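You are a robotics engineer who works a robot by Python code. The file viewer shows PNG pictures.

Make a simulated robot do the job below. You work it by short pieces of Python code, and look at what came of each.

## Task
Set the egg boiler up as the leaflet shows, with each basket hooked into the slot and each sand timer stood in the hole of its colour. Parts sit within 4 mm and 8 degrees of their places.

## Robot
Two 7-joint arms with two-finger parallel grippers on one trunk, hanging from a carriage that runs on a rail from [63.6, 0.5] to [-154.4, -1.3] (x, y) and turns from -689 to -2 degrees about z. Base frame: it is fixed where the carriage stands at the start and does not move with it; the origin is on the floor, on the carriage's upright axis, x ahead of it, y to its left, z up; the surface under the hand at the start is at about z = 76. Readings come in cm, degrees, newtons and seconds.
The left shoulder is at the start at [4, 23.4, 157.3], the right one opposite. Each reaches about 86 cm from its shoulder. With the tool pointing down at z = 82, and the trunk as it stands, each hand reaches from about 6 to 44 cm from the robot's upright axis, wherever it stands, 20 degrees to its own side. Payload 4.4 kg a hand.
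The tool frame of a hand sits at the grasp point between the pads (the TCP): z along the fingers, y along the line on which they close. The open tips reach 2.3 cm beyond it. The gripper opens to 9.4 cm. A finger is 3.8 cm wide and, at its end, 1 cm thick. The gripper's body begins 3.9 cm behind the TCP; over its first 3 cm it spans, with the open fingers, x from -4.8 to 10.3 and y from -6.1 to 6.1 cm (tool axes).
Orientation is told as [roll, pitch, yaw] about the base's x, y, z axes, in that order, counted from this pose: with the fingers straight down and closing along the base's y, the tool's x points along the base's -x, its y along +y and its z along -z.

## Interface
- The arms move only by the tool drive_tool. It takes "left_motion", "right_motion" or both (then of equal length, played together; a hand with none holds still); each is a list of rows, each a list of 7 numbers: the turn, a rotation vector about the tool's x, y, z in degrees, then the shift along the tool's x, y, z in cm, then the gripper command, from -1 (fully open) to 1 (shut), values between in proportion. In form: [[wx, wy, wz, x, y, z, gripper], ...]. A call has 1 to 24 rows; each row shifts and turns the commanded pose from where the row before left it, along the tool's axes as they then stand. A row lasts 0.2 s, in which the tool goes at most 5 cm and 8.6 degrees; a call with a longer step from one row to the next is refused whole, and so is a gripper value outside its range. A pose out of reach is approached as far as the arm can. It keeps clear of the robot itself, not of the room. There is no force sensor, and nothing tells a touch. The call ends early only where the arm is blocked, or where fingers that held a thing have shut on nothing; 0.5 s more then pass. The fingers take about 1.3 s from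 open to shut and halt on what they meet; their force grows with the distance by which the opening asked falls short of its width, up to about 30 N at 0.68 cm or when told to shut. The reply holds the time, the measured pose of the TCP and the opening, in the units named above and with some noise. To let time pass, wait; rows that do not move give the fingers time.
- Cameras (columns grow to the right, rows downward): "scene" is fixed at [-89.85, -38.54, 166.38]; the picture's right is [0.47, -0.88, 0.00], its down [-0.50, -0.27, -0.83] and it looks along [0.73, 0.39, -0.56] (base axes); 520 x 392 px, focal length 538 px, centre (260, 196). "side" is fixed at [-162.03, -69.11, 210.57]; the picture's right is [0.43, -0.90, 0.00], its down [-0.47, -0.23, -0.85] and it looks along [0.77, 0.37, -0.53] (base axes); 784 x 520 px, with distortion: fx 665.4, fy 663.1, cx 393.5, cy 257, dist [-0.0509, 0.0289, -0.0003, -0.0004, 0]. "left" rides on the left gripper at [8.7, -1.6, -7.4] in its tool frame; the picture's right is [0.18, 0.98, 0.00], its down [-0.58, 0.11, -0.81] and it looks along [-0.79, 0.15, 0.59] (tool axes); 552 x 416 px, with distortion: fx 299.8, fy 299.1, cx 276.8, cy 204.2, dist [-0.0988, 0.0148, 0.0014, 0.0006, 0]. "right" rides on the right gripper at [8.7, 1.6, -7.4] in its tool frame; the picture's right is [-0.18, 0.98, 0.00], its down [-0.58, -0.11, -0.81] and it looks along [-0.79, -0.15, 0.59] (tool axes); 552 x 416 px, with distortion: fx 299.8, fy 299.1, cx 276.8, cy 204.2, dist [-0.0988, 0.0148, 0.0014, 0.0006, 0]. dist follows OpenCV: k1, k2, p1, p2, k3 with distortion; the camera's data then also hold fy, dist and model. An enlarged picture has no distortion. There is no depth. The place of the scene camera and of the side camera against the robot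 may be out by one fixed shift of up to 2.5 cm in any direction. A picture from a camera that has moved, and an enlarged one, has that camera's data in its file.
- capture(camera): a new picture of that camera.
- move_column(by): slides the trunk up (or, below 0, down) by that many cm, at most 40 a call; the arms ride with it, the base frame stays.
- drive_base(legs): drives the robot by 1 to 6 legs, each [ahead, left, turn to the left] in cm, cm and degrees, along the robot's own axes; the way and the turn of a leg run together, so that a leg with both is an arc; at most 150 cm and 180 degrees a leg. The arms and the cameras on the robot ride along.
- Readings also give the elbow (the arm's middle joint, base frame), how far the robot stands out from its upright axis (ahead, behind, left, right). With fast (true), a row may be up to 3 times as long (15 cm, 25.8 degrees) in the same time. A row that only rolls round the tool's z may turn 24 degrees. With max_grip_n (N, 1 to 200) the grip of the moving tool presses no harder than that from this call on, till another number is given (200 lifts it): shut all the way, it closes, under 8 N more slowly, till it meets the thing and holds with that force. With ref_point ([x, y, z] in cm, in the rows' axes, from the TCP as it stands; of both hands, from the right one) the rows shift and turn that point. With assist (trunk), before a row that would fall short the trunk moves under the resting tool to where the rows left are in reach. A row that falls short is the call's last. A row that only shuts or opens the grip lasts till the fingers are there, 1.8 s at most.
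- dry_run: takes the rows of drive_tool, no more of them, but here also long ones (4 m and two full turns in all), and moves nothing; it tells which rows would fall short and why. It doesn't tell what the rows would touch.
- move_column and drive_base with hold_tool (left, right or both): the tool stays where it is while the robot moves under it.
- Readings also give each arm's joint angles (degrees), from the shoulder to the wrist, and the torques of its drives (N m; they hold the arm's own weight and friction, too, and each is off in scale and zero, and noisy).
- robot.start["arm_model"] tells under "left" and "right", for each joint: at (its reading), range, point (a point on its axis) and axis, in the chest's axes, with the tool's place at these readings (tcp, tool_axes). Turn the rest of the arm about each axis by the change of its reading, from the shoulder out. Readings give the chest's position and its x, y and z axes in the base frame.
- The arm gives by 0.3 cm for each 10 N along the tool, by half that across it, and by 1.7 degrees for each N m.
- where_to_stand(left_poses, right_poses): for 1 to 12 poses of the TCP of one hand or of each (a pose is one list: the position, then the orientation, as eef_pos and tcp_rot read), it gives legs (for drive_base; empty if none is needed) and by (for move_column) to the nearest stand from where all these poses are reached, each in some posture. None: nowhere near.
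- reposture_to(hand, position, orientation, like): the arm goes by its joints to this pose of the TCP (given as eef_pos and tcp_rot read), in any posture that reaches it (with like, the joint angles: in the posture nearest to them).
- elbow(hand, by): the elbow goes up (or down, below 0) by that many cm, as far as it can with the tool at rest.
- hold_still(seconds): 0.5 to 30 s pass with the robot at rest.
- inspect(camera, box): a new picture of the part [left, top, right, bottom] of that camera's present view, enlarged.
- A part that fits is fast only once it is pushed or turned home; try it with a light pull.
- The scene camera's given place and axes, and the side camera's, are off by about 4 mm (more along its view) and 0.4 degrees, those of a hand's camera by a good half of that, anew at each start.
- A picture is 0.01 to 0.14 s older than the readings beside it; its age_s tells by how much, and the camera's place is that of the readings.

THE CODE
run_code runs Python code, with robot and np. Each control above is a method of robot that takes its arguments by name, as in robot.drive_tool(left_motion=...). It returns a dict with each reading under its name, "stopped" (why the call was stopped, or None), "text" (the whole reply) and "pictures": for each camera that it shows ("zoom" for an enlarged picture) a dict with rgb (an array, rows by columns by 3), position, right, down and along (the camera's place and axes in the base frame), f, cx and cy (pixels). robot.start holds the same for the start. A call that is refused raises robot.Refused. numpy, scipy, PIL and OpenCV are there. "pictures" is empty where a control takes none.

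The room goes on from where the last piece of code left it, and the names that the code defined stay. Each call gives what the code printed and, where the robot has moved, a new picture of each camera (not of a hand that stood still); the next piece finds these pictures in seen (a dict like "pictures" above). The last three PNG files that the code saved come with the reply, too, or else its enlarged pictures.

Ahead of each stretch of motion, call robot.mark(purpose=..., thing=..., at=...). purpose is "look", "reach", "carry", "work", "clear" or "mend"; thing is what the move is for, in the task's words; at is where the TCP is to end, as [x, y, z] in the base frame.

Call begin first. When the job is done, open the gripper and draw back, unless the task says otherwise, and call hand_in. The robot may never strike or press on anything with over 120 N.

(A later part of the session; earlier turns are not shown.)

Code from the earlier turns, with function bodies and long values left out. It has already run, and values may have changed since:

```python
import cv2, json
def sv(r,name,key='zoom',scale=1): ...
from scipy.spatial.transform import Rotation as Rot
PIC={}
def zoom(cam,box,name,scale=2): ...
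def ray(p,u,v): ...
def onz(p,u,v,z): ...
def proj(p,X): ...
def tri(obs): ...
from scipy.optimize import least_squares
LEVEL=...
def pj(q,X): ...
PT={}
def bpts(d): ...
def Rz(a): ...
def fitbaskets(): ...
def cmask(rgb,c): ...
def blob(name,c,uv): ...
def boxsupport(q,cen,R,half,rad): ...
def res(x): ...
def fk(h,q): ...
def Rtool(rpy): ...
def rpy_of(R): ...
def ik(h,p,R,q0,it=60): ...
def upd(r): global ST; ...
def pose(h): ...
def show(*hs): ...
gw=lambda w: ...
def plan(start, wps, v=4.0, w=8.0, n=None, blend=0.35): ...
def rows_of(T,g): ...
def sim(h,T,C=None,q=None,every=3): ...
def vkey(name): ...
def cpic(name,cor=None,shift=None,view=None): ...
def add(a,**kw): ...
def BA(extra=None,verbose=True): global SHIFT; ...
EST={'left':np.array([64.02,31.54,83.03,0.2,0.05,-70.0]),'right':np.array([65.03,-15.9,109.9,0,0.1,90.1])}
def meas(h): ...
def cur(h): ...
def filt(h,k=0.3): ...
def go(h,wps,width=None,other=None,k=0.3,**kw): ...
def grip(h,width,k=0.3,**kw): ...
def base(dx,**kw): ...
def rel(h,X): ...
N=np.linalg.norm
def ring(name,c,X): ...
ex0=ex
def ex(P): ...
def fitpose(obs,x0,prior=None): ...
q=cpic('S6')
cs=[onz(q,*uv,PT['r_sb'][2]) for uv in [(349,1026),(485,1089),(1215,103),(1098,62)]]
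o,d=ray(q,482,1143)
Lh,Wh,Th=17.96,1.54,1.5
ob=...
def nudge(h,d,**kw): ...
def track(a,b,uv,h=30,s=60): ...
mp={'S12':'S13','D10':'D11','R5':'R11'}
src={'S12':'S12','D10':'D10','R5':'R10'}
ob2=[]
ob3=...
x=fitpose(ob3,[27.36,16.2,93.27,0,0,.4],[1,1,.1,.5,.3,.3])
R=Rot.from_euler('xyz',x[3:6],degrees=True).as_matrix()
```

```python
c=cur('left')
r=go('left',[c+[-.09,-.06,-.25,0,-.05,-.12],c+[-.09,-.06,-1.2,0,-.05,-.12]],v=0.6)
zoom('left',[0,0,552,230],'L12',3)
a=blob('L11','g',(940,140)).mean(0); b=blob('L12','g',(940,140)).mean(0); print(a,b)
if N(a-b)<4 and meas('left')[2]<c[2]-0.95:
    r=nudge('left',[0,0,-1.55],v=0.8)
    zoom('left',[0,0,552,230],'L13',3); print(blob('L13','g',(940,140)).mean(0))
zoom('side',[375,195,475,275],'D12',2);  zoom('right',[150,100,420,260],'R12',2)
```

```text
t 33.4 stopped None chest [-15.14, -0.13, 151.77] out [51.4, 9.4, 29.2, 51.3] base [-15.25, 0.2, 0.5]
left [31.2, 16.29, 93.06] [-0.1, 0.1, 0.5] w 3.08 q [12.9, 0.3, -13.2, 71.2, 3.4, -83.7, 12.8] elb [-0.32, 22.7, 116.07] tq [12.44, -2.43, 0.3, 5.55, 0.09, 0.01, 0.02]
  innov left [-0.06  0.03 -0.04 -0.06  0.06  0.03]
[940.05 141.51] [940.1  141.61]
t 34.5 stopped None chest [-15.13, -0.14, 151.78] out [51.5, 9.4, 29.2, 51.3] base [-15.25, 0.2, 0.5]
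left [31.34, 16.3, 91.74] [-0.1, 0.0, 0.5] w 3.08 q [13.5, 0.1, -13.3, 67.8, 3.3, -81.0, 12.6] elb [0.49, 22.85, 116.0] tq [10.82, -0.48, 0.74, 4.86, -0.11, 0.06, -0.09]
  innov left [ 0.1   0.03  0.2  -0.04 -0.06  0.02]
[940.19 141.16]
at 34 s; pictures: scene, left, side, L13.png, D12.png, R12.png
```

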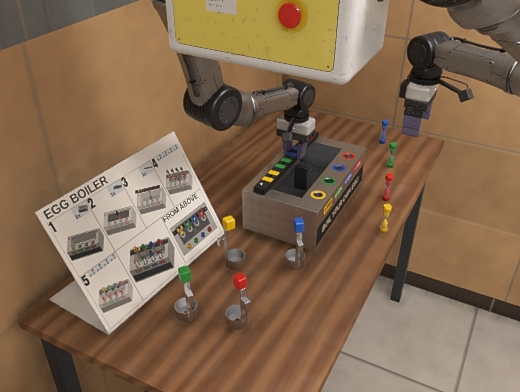

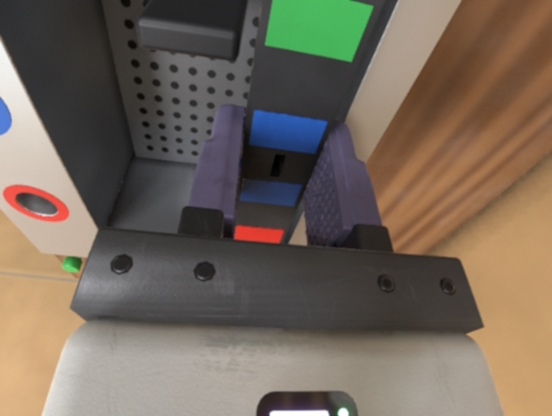

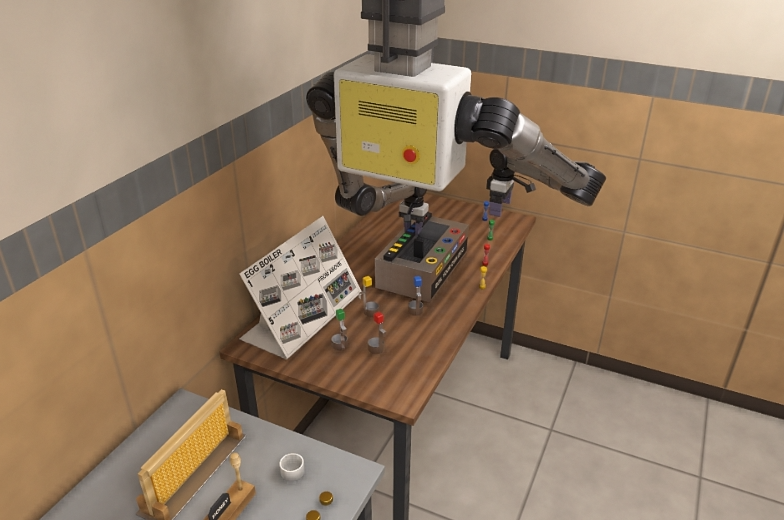

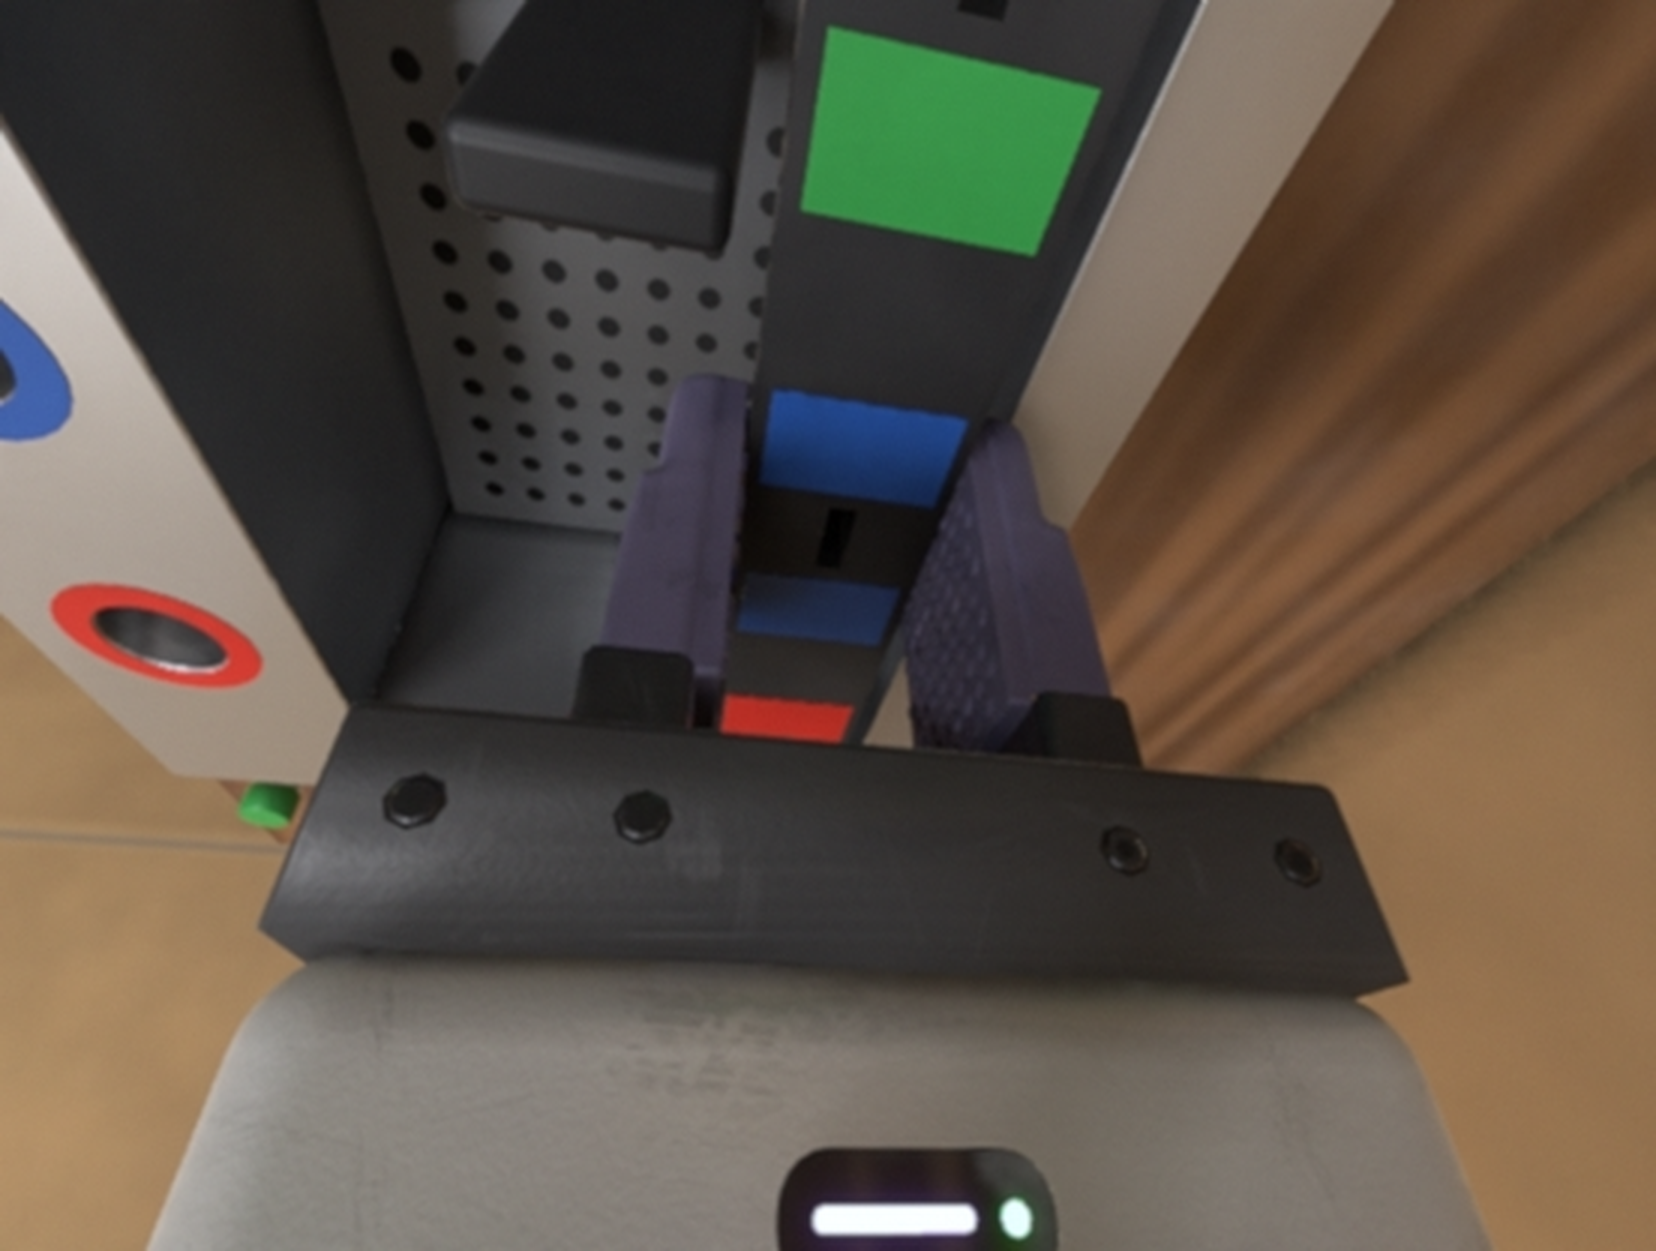

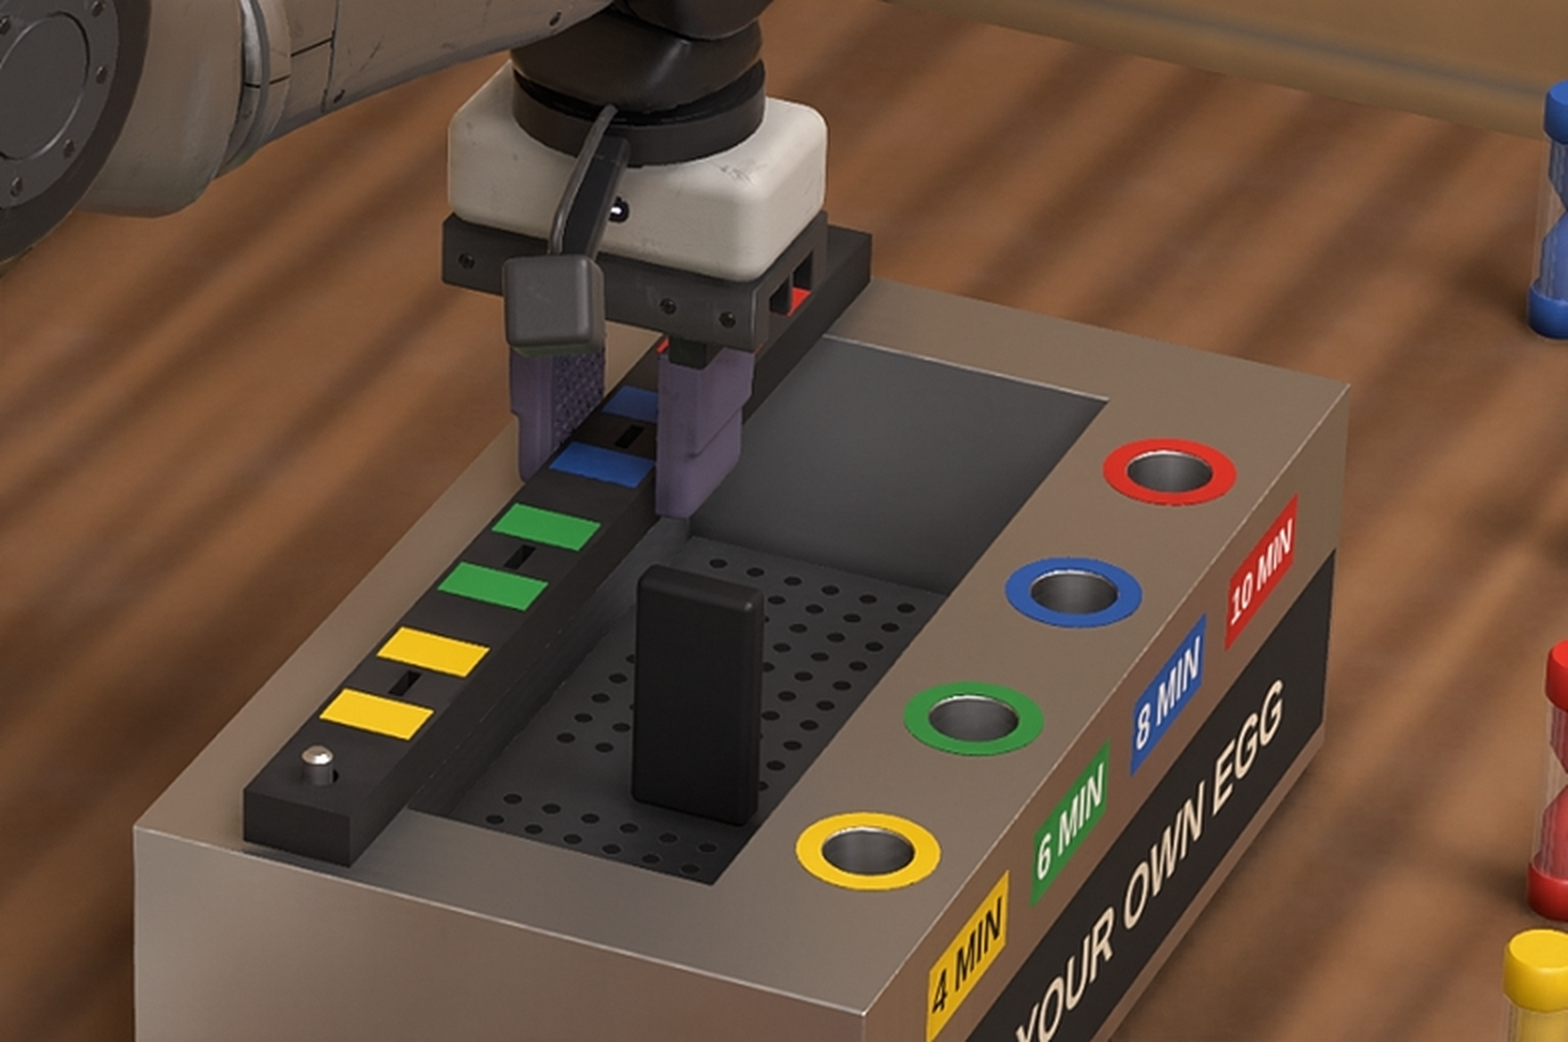

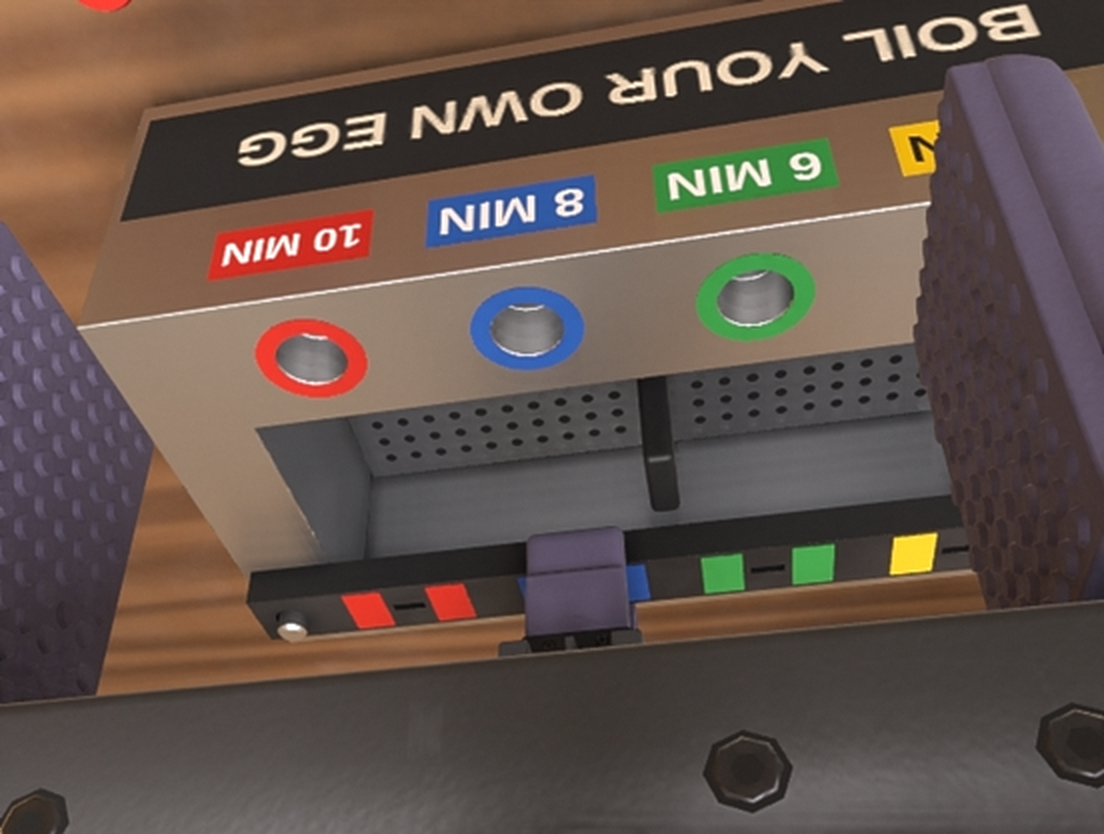

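```python
ZT=76.05; BD,BK=fitbaskets(); print(BK)
def bpick(c,z=89.55):
    p=np.array([*BK[c][:2],0])+Rz(BK[c][2])@[-1.14+.4,0,0]; return np.array([p[0],p[1],z,0,0,BK[c][2]-180])
SL={c:np.array([27.4+s,16.18+s*0.0085,90.55]) for c,s in zip('ygbr',(-11.23,-3.74,3.74,11.23))}
def up(p,z): p=np.array(p,float); p[2]=z; return p
q=None; s=cur('left')
for c in 'rbgy':
    print('----',c); g=bpick(c)
    T=plan(s,[up(s,100),up(g,99),g]); q=sim('left',T,q=q,every=4)
    e=np.array([SL[c][0],SL[c][1]-2.42,95.05,0,0,-89.55])
    T=plan(g,[up(g,100),[max(g[0]+6,-2),11,107,0,0,g[5]-40],up(e,107)-[0,1,0,0,0,0],e]); q=sim('left',T,q=q,every=4); s=e
```

```text
[ 1.15 11.51  9.23  1.8   7.35] 1.238395438386417
{'g': array([-24.94,  14.51, 233.78]), 'r': array([-21.17,   3.24, 243.35]), 'y': array([ -5.78,  16.97, 149.86]), 'b': array([  1.52,   0.91, 218.43])}
---- r
0 [31.3 16.3 91.6  0.5] [ 13.   0. -13.  68.   3. -81.  13.] 0.0 [  0.3  22.8 116. ]
4 [25.1 14.8 99.9  8. ] [  2.  -1. -13.  96.  -0. -98.  21.] 0.0 [ -6.8  22.1 114.5]
8 [ 9.9 11.2 99.6 26.3] [-22.  -6. -16. 114. -11. -95.  38.] 0.0 [-22.   18.3 116.2]
12 [-5.3  7.6 99.3 44.6] [-47. -11. -21. 121. -23. -79.  56.] 0.0 [-35.8  15.  124.7]
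16 [-20.2   4.   98.   62.6] [-64.  -7. -29. 115. -34. -59.  89.] 0.07 [-43.2  17.5 133.1]
19 [-20.8   3.9  89.6  63.4] [-56.  -7. -25.  98. -32. -50.  94.] 0.0 [-40.1  17.2 128.6]
0 [-20.8   3.9  89.6  63.4] [-56.  -7. -25.  98. -32. -50.  94.] 0.0 [-40.1  17.2 128.6]
4 [-17.2   5.3 101.4  55.6] [-62.  -2. -32. 123. -31. -69.  83.] 0.0 [-42.7  20.1 131.7]
8 [ -3.4  10.1 106.1  25.6] [-39.   4. -30. 134. -16. -97.  50.] 0.0 [-32.7  24.5 121. ]
12 [  8.5  11.5 107.   -5.7] [ -16.   10.  -30.  128.    0. -110.   26.] 0.0 [-18.6  28.  115.3]
16 [ 19.7  12.  107.  -37. ] [   4.   14.  -33.  114.   15. -109.    1.] 0.0 [ -5.9  30.7 115.3]
20 [ 31.   12.5 107.  -68.3] [  22.   16.  -38.   95.   27. -102.  -29.] 0.0 [  5.   31.8 118.9]
24 [ 38.6  13.5  99.7 -89.6] [ 33.  13. -44.  66.  31. -84. -57.] 0.0 [ 10.7  29.4 121.8]
26 [ 38.6  13.9  95.  -89.6] [ 33.  10. -45.  56.  30. -76. -60.] 0.0 [ 10.9  27.7 121.6]
---- b
0 [ 38.6  13.9  95.  -89.6] [ 33.  10. -45.  56.  30. -76. -60.] 0.0 [ 10.9  27.7 121.6]
4 [ 33.2  12.   99.9 -70.6] [ 24.  13. -41.  79.  25. -90. -35.] 0.0 [  6.   29.9 119. ]
8 [ 24.5   9.   99.6 -40. ] [ 10.  10. -36.  94.  14. -96.  -4.] 0.0 [ -2.3  27.8 115.5]
12 [15.7  6.  99.4 -9.3] [ -5.   3. -33. 104.   0. -98.  24.] 0.0 [-11.7  23.8 114.2]
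16 [ 7.   3.  99.1 21.3] [-20.  -4. -31. 110. -14. -94.  49.] 0.0 [-21.6  18.9 116. ]
20 [ 2.1  1.4 91.1 38.4] [-26.  -8. -28.  97. -19. -77.  66.] 0.0 [-24.9  16.7 117.5]
21 [ 2.1  1.4 89.6 38.4] [-25.  -8. -28.  93. -19. -75.  67.] 0.0 [-24.4  16.7 117.2]
0 [ 2.1  1.4 89.6 38.4] [-25.  -8. -28.  93. -19. -75.  67.] 0.0 [-24.4  16.7 117.2]
4 [  3.6   3.8 101.8  28.3] [-27.  -5. -32. 118. -18. -96.  53.] 0.0 [-25.5  18.6 117.4]
8 [  8.9  10.4 106.5  -3.5] [ -15.    7.  -30.  126.   -2. -109.   27.] 0.0 [-18.4  26.6 115.1]
12 [ 16.9  11.7 107.  -35.2] [   0.   14.  -33.  118.   13. -110.    3.] 0.0 [ -8.4  30.8 115.1]
16 [ 25.2  12.3 107.  -66.9] [  15.   18.  -39.  105.   24. -105.  -24.] 0.0 [  0.7  33.2 117.5]
20 [ 31.1  13.4  99.8 -89.6] [ 23.  18. -45.  84.  29. -89. -50.] 0.0 [  5.1  32.9 119.3]
22 [ 31.1  13.8  95.  -89.6] [ 23.  16. -46.  75.  28. -81. -53.] 0.0 [  4.9  31.8 118.9]
---- g
0 [ 31.1  13.8  95.  -89.6] [ 23.  16. -46.  75.  28. -81. -53.] 0.0 [  4.9  31.8 118.9]
4 [ 23.8  14.   99.9 -70.7] [ 12.  20. -41.  98.  23. -93. -30.] 0.0 [ -1.6  34.5 117.2]
8 [ 11.9  14.2  99.7 -39.9] [ -9.  20. -35. 114.  11. -95.  -1.] 0.0 [-13.9  34.4 116. ]
12 [-0.1 14.5 99.4 -9.2] [-31.  16. -29. 124.  -2. -89.  24.] 0.0 [-27.3  32.4 119.1]
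16 [-12.   14.8  99.2  21.6] [-53.  10. -23. 126. -13. -74.  47.] 0.0 [-39.1  28.7 127.3]
20 [-23.9  15.1  97.9  52.3] [-64.  19. -31. 120. -23. -58.  95.] 0.05 [-42.3  33.8 133.6]
23 [-24.5  15.1  89.6  53.8] [-56.  15. -30. 103. -22. -49.  98.] 0.0 [-40.   31.8 129.2]
0 [-24.5  15.1  89.6  53.8] [-56.  15. -30. 103. -22. -49.  98.] 0.0 [-40.   31.8 129.2]
4 [-20.5  14.4 101.2  46.7] [-61.  22. -35. 128. -22. -68.  90.] 0.0 [-40.8  35.4 132.1]
8 [ -5.8  11.8 105.6  19.3] [-35.  20. -40. 136.  -9. -97.  61.] 0.0 [-29.7  34.2 121. ]
12 [  4.4  11.5 107.  -12.2] [ -13.   22.  -43.  132.    7. -107.   37.] 0.0 [-17.   35.3 116.7]
16 [ 12.3  12.  107.  -43.6] [   3.   26.  -47.  124.   20. -106.   11.] 0.0 [ -7.2  37.6 117.3]
20 [ 20.1  12.5 107.  -75.1] [  18.   28.  -52.  114.   32. -101.  -18.] 0.0 [  1.   38.9 119.8]
24 [ 23.7  13.6  96.6 -89.6] [ 20.  26. -57.  92.  31. -82. -38.] 0.0 [  2.4  37.5 119.7]
25 [ 23.7  13.7  95.  -89.6] [ 20.  26. -58.  89.  31. -80. -39.] 0.0 [  2.3  37.1 119.5]
---- y
0 [ 23.7  13.7  95.  -89.6] [ 20.  26. -58.  89.  31. -80. -39.] 0.0 [  2.3  37.1 119.5]
4 [ 14.4  14.7  99.7 -70.5] [  8.  32. -53. 111.  25. -89. -15.] 0.0 [ -4.9  40.8 119.1]
8 [ -0.9  16.2  99.1 -39. ] [-18.  35. -49. 124.   8. -86.  18.] 0.0 [-18.9  42.9 120.7]
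12 [ -5.1  16.6  89.6 -30.1] [-22.  31. -49. 107.   2. -69.  25.] 0.0 [-21.9  40.6 120.2]
0 [ -5.1  16.6  89.6 -30.1] [-22.  31. -49. 107.   2. -69.  25.] 0.0 [-21.9  40.6 120.2]
4 [ -3.6  15.2 101.7 -40.3] [-21.  35. -51. 130.   4. -90.  19.] 0.0 [-20.5  43.  121.2]
8 [  2.6  11.4 106.8 -71.4] [  -3.   32.  -59.  133.   14. -103.   -5.] 0.0 [-11.2  40.7 118.5]
12 [ 16.1  12.9 103.6 -89.5] [ 13.  31. -56. 115.  28. -95. -30.] 0.0 [ -1.6  40.4 119.7]
15 [ 16.2  13.7  95.  -89.6] [ 11.  29. -58. 100.  25. -82. -34.] 0.0 [ -2.9  39.2 118.7]
at 34 s; pictures: none, as the robot has not moved
```

```python
s=cur('left'); g=bpick('r')
W=[up(s,97.5),[-3,9,96.5,0,0,25],up(g,95.5),up(g,94)]
T=plan(s,W); q=sim('left',T,every=2)
T2=plan(s,W[:-1]+[g]); print(len(T2),robot.dry_run(left_motion=rows_of(T2,0))['text'])
```

```text
0 [31.3 16.3 91.6  0.5] [ 13.   0. -13.  68.   3. -81.  13.] 0.0 [  0.3  22.8 116. ]
2 [30.6 16.1 97.1  1. ] [ 11.   1. -13.  82.   3. -92.  14.] 0.0 [ -1.3  23.2 115.5]
4 [23.1 14.5 97.3  6.3] [ -1.  -0. -14.  95.  -0. -94.  20.] 0.0 [ -8.7  22.3 114.3]
6 [15.6 12.9 97.  11.7] [-12.  -2. -15. 104.  -5. -93.  26.] 0.0 [-16.   21.3 114.6]
8 [ 8.  11.3 96.8 17.1] [-23.  -3. -17. 111. -10. -90.  32.] 0.0 [-23.3  20.2 116.4]
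10 [ 0.5  9.7 96.6 23. ] [-35.  -5. -20. 115. -15. -83.  39.] 0.0 [-30.   19.2 119.6]
12 [-6.9  7.9 96.3 33.8] [-47.  -8. -21. 116. -21. -74.  49.] 0.0 [-36.   17.1 124.3]
14 [-14.2   5.8  95.9  49. ] [-58. -13. -20. 114. -27. -62.  63.] 0.0 [-40.3  14.  130. ]
16 [-20.6   4.   95.5  62.9] [-64. -12. -23. 110. -33. -53.  85.] 0.24 [-42.6  14.6 133.2]
17 [-20.8   3.9  94.   63.4] [-63. -12. -22. 107. -33. -51.  86.] 0.0 [-42.2  14.5 132.6]
19 every row is in reach
at 34 s; pictures: scene, side
```

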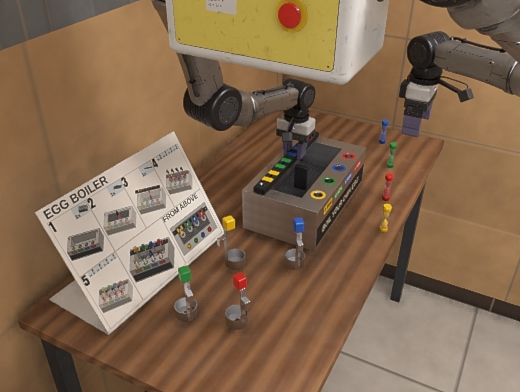

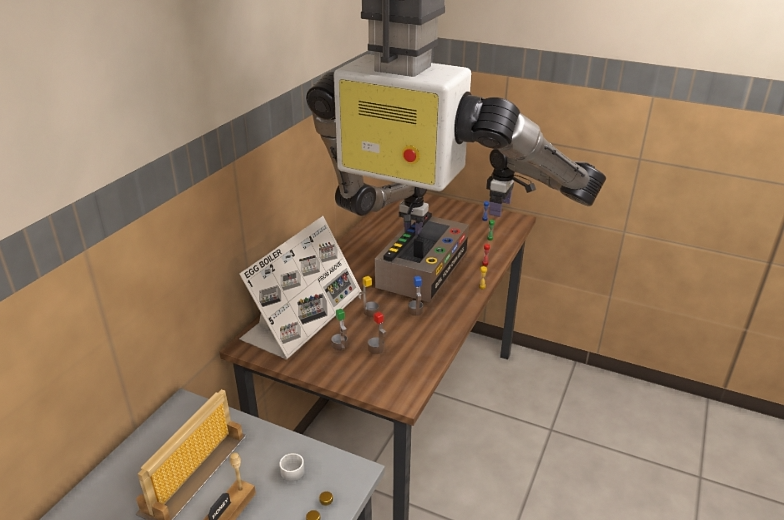

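```python
robot.mark(purpose='clear',thing='slotted rail',at=[31.3,16.3,91.6])
r=grip('left',5.0)
robot.mark(purpose='reach',thing='red basket',at=[float(a) for a in g[:3]])
s=cur('left')
r=go('left',[up(s,97.5),up(g,95.5),up(g,94)])
zoom('left',[60,0,490,240],'L14',3); zoom('scene',[240,105,345,200],'S14',3); zoom('right',[150,100,420,260],'R14',2)
```

```text
t 35.6 stopped None chest [-15.14, -0.2, 151.94] out [51.4, 9.4, 29.2, 51.3] base [-15.24, 0.2, 0.5]
left [31.17, 16.21, 91.48] [-0.1, 0.1, 0.5] w 4.98 q [13.5, 0.1, -13.3, 67.4, 3.3, -80.6, 12.5] elb [0.49, 22.85, 116.0] tq [11.71, -1.26, 0.48, 5.54, 0.09, 0.08, -0.02]
  innov left [-0.1  -0.07 -0.12 -0.03  0.06  0.02]
t 39.6 stopped None chest [-15.3, -0.15, 151.99] out [49.8, 34.2, 29.8, 51.3] base [-15.25, 0.2, 0.5]
left [-20.94, 3.97, 94.0] [0.2, 0.0, 63.2] w 4.98 q [-57.9, -2.6, -30.8, 106.6, -32.4, -58.1, 97.2] elb [-41.89, 19.9, 129.95] tq [-10.01, -2.39, -6.22, 3.38, 0.13, 0.0, -0.07]
  innov left [-0.11  0.07  0.    0.2   0.   -0.15]
at 40 s; pictures: scene, left, side, L14.png, S14.png, R14.png
```

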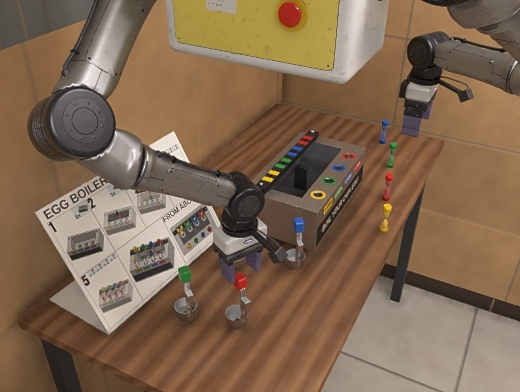

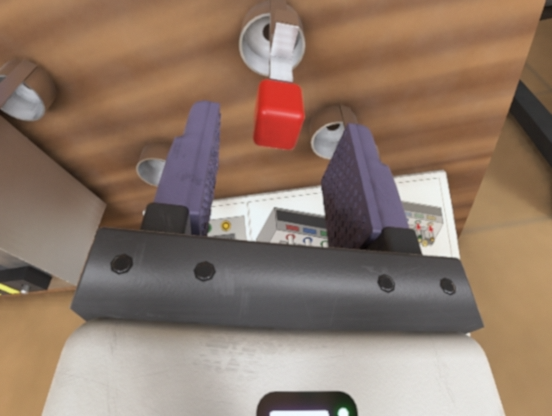

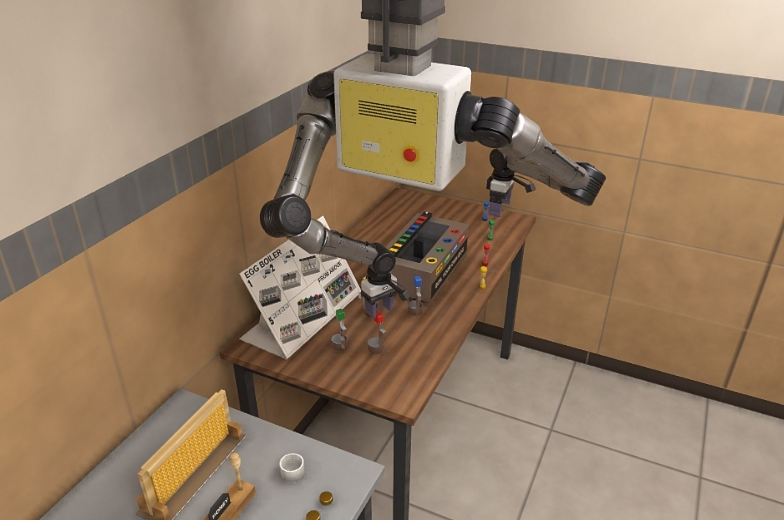

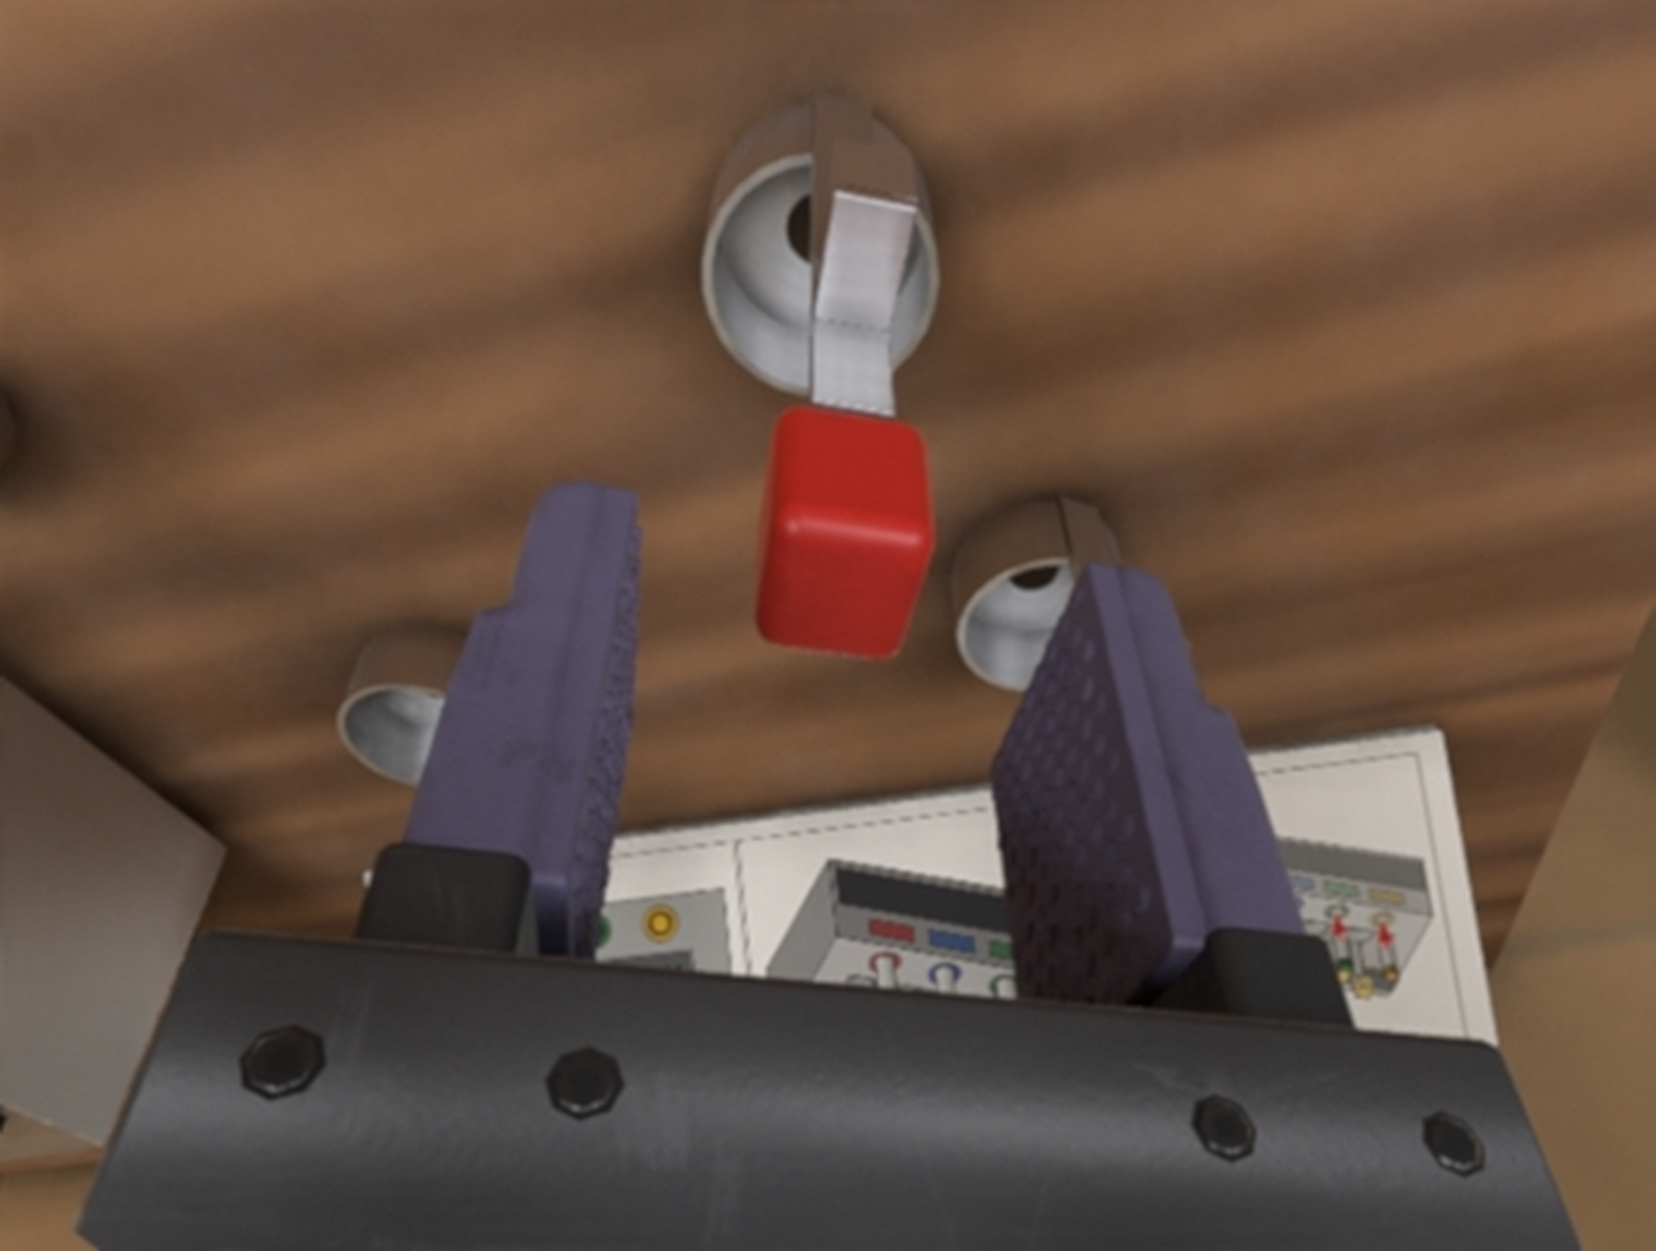

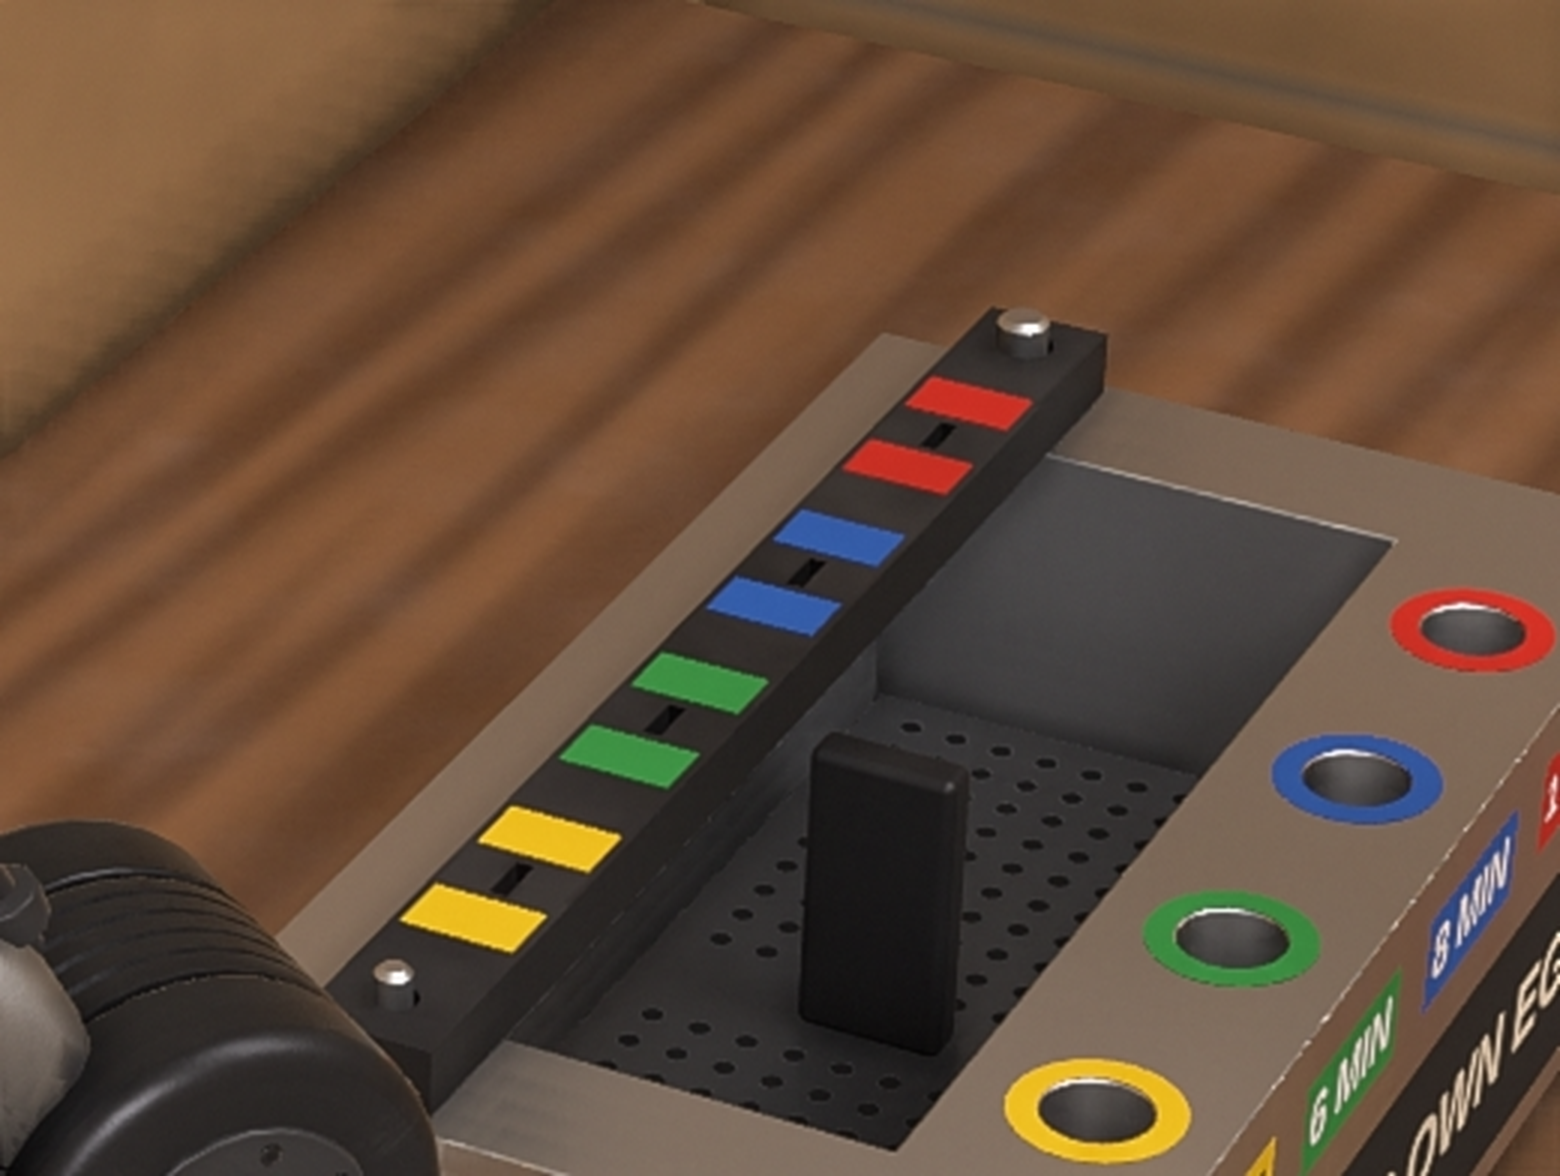

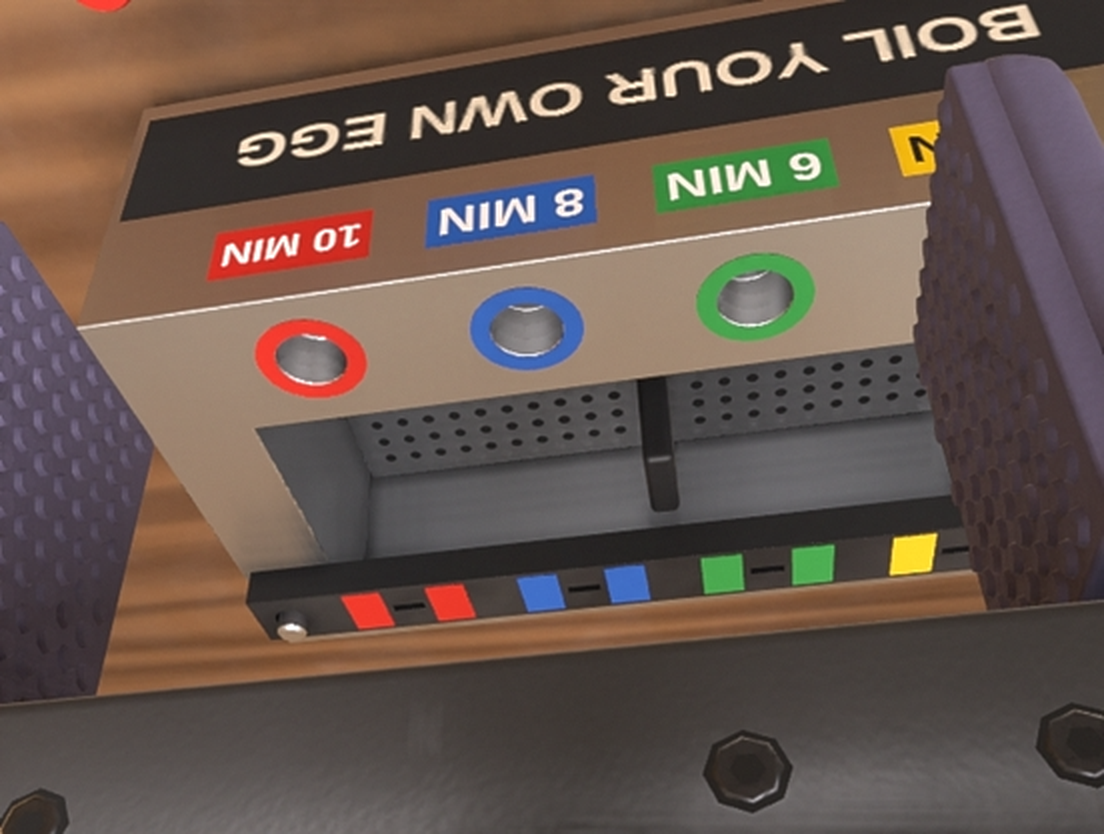

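```python
BP=bpts(BD)
def fitb(name,D,x0,prior=[1,1,.05,.05,.05,1.0]): return fitpose([(name,BP[k],uv) for k,uv in D.items()],x0,prior)
x=fitb('L14',dict(ol=(917,207),o_r=(836,193),rl=(889,329),rr=(817,319),sl=(894,414),sr=(812,403)),[*BK['r'][:2],ZT,0,0,BK['r'][2]]); print(BK['r'],EST['left'])
ob=[('S14',(-11.23,0,0),(513,880)),('S14',(-3.74,0,0),(665,720)),('S14',(3.74,0,0),(807,573)),('S14',(11.23,0,0),(937,436)),('S14',(Lh,-Wh,0),(1106,333)),('S14',(Lh,Wh,0),(993,307)),
('R5',(11.23,0,0),(409,607)),('R5',(3.74,0,0),(584,588.5)),('R5',(-3.74,0,0),(767,569)),('R5',(Lh,-Wh,-Th),(251,572))]
xr=fitpose(ob,[27.4,16.2,90.55,0,0,.5],[1,1,.05,.05,.05,.3]); R=Rot.from_euler('xyz',xr[3:6],degrees=True).as_matrix()
SL={c:xr[:3]+R@[s,0,0] for c,s in zip('ygbr',(-11.23,-3.74,3.74,11.23))}; print(SL)
```

```text
fit [-21.44   3.02  76.1   -0.01  -0.01 243.73] sd [0.01 0.02 0.04 0.05 0.05 0.44] rms 1.0
[-21.17   3.24 243.35] [-20.87   3.92  94.     0.06   0.    63.31]
fit [27.52 16.19 90.59 -0.   -0.    0.51] sd [0.03 0.02 0.02 0.05 0.04 0.07] rms 0.53
{'y': array([16.29, 16.09, 90.59]), 'g': array([23.78, 16.15, 90.59]), 'b': array([31.26, 16.22, 90.59]), 'r': array([38.75, 16.29, 90.59])}
at 40 s; pictures: none, as the robot has not moved
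```

```python
BK['r']=np.array([-21.34,3.02,243.5]); g=bpick('r')
r=go('left',[g],v=2.5)
r=grip('left',0)
HB=[190,0,380,140]
zoom('left',HB,'L15',2)
e=np.array([SL['r'][0]+.02,SL['r'][1]-2.44,95.05,0,0,-89.5])
W=[up(g,99),[-9,9,106.5,0,0,g[5]-30],up(e,107)-[0,1.0,0,0,0,0],up(e,100)-[0,.5,0,0,0,0],up(e,97.8)-[0,.3,0,0,0,0]]
T=plan(cur('left'),W); q=sim('left',T,every=2)
```

```text
t 40.8 stopped None chest [-15.31, -0.16, 151.99] out [49.8, 32.3, 29.6, 51.3] base [-15.25, 0.2, 0.5]
left [-21.04, 3.79, 89.56] [0.2, 0.0, 63.2] w 4.98 q [-53.5, -3.7, -28.8, 97.4, -31.7, -53.1, 98.8] elb [-39.77, 19.23, 127.52] tq [-9.96, -3.84, -5.71, 3.35, 0.0, 0.06, -0.02]
  innov left [-0.03  0.11  0.01  0.2   0.   -0.3 ]
t 42.0 stopped None chest [-15.31, -0.15, 151.99] out [49.8, 32.4, 29.6, 51.3] base [-15.25, 0.2, 0.5]
left [-21.04, 3.84, 89.61] [0.2, 0.0, 63.2] w 2.12 q [-53.6, -3.6, -28.7, 97.5, -31.7, -53.1, 98.7] elb [-39.83, 19.43, 127.48] tq [-9.59, -4.33, -6.07, 3.42, 0.04, 0.05, 0.01]
  innov left [-0.02  0.13  0.06  0.14  0.   -0.21]
0 [-21.    3.8  89.6  63.3] [-54.  -4. -29.  97. -32. -53.  99.] 0.0 [-39.7  19.3 127.7]
2 [-21.    3.7  95.5  63.4] [-60.  -3. -31. 109. -33. -59.  97.] 0.0 [-42.2  19.6 130.9]
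4 [-17.1   5.4 101.5  53.7] [-59.   0. -34. 123. -30. -71.  84.] 0.0 [-42.2  21.8 130.7]
6 [-10.8   8.1 105.1  38. ] [-51.   4. -35. 132. -24. -86.  66.] 0.0 [-38.7  24.4 126.3]
8 [ -4.6   9.3 106.5  22.2] [-39.   7. -34. 135. -16. -98.  51.] 0.0 [-32.7  26.  121.2]
10 [  1.5   9.8 106.6   6.5] [ -27.    9.  -34.  132.   -8. -105.   38.] 0.0 [-25.6  27.3 117.5]
12 [  7.6  10.3 106.7  -9.3] [ -15.   11.  -34.  127.    1. -109.   26.] 0.0 [-18.4  28.7 115.5]
14 [ 13.7  10.8 106.7 -25.1] [  -4.   13.  -34.  121.    9. -109.   13.] 0.0 [-11.5  30.1 115. ]
16 [ 19.9  11.3 106.8 -40.8] [   6.   15.  -35.  113.   17. -108.   -0.] 0.0 [ -5.   31.3 115.8]
18 [ 26.   11.8 106.9 -56.6] [  16.   16.  -38.  103.   23. -105.  -16.] 0.0 [  0.9  32.  117.5]
20 [ 32.1  12.3 106.9 -72.4] [  25.   17.  -40.   92.   29. -100.  -32.] 0.0 [  6.2  32.  119.9]
22 [ 38.2  12.8 106.3 -88.1] [ 34.  15. -44.  78.  33. -94. -51.] 0.0 [ 11.   31.  122.8]
24 [ 38.8  13.4  99.4 -89.5] [ 33.  12. -46.  64.  32. -83. -57.] 0.0 [ 10.9  29.2 122.3]
25 [ 38.8  13.5  97.8 -89.5] [ 33.  12. -46.  61.  31. -80. -58.] 0.0 [ 10.9  28.6 122.2]
at 42 s; pictures: scene, left, side, L15.png
```

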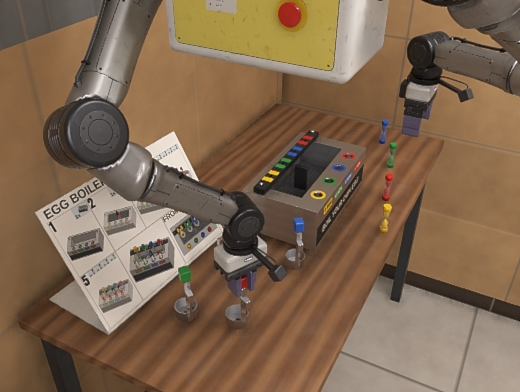

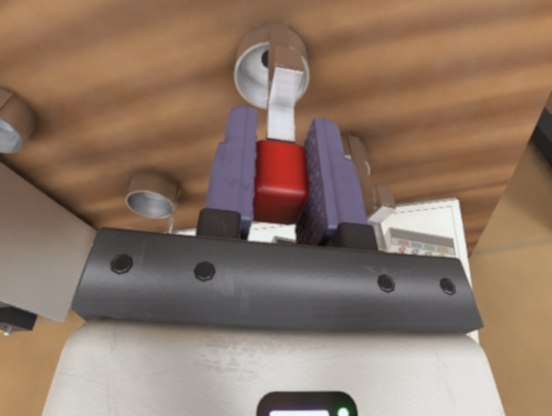

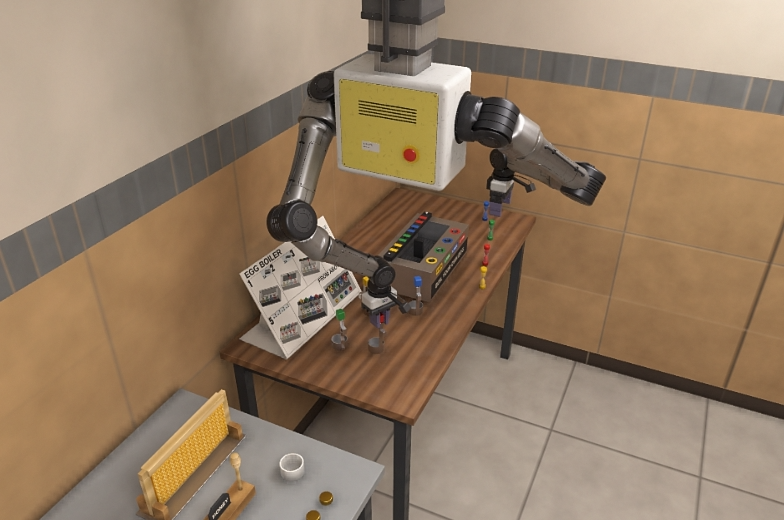

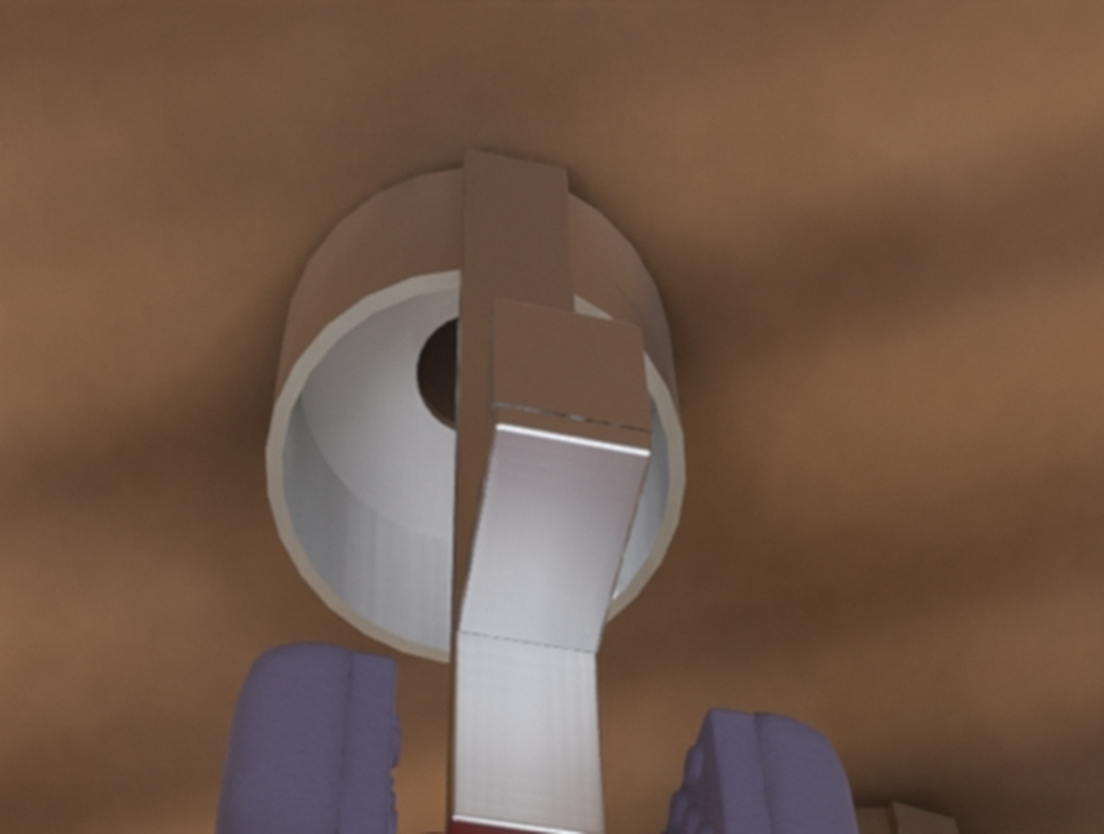

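```python
D15=dict(tr=(495,297),tl=(640,326),o_r=(497,427),ol=(651,454),rr=(459,631),rl=(597,652),sr=(454,817),br=(465,149),bl=(567,169))
x=fitb('L15',D15,[*BK['r'][:2],ZT,0,0,BK['r'][2]],[1,1,.1,.3,.3,1]); m=meas('left'); print(m)
Rb=Rot.from_euler('xyz',x[3:],degrees=True).as_matrix(); print('tab in tool',Rtool(m[3:]).T@(x[:3]+Rb@[1.69,0,BD[4]]-m[:3]))
robot.mark(purpose='carry',thing='red basket',at=[float(a) for a in e[:3]])
r=go('left',W)
zoom('left',HB,'L16',2); zoom('scene',[285,110,335,160],'S16',2); zoom('right',[190,170,320,260],'R16',2)
```

```text
fit [-21.46   2.91  76.16  -0.37  -0.09 243.34] sd [0.01 0.02 0.04 0.07 0.08 0.22] rms 1.26
[-21.04   3.84  89.61   0.2    0.    63.2 ]
tab in tool [ 2.7  -0.12  6.09]
t 47.8 stopped None chest [-15.19, -0.2, 151.77] out [59.4, 9.4, 38.7, 51.3] base [-15.25, 0.2, 0.5]
left [38.73, 13.84, 98.02] [0.2, 0.1, -89.3] w 2.12 q [36.2, 14.2, -53.3, 61.7, 37.0, -78.4, -54.3] elb [11.82, 30.21, 123.13] tq [16.53, 0.94, 5.98, 4.3, -0.11, 0.02, 0.06]
  innov left [-0.04  0.29  0.22  0.2   0.1   0.2 ]
at 48 s; pictures: scene, left, side, L16.png, S16.png, R16.png
```

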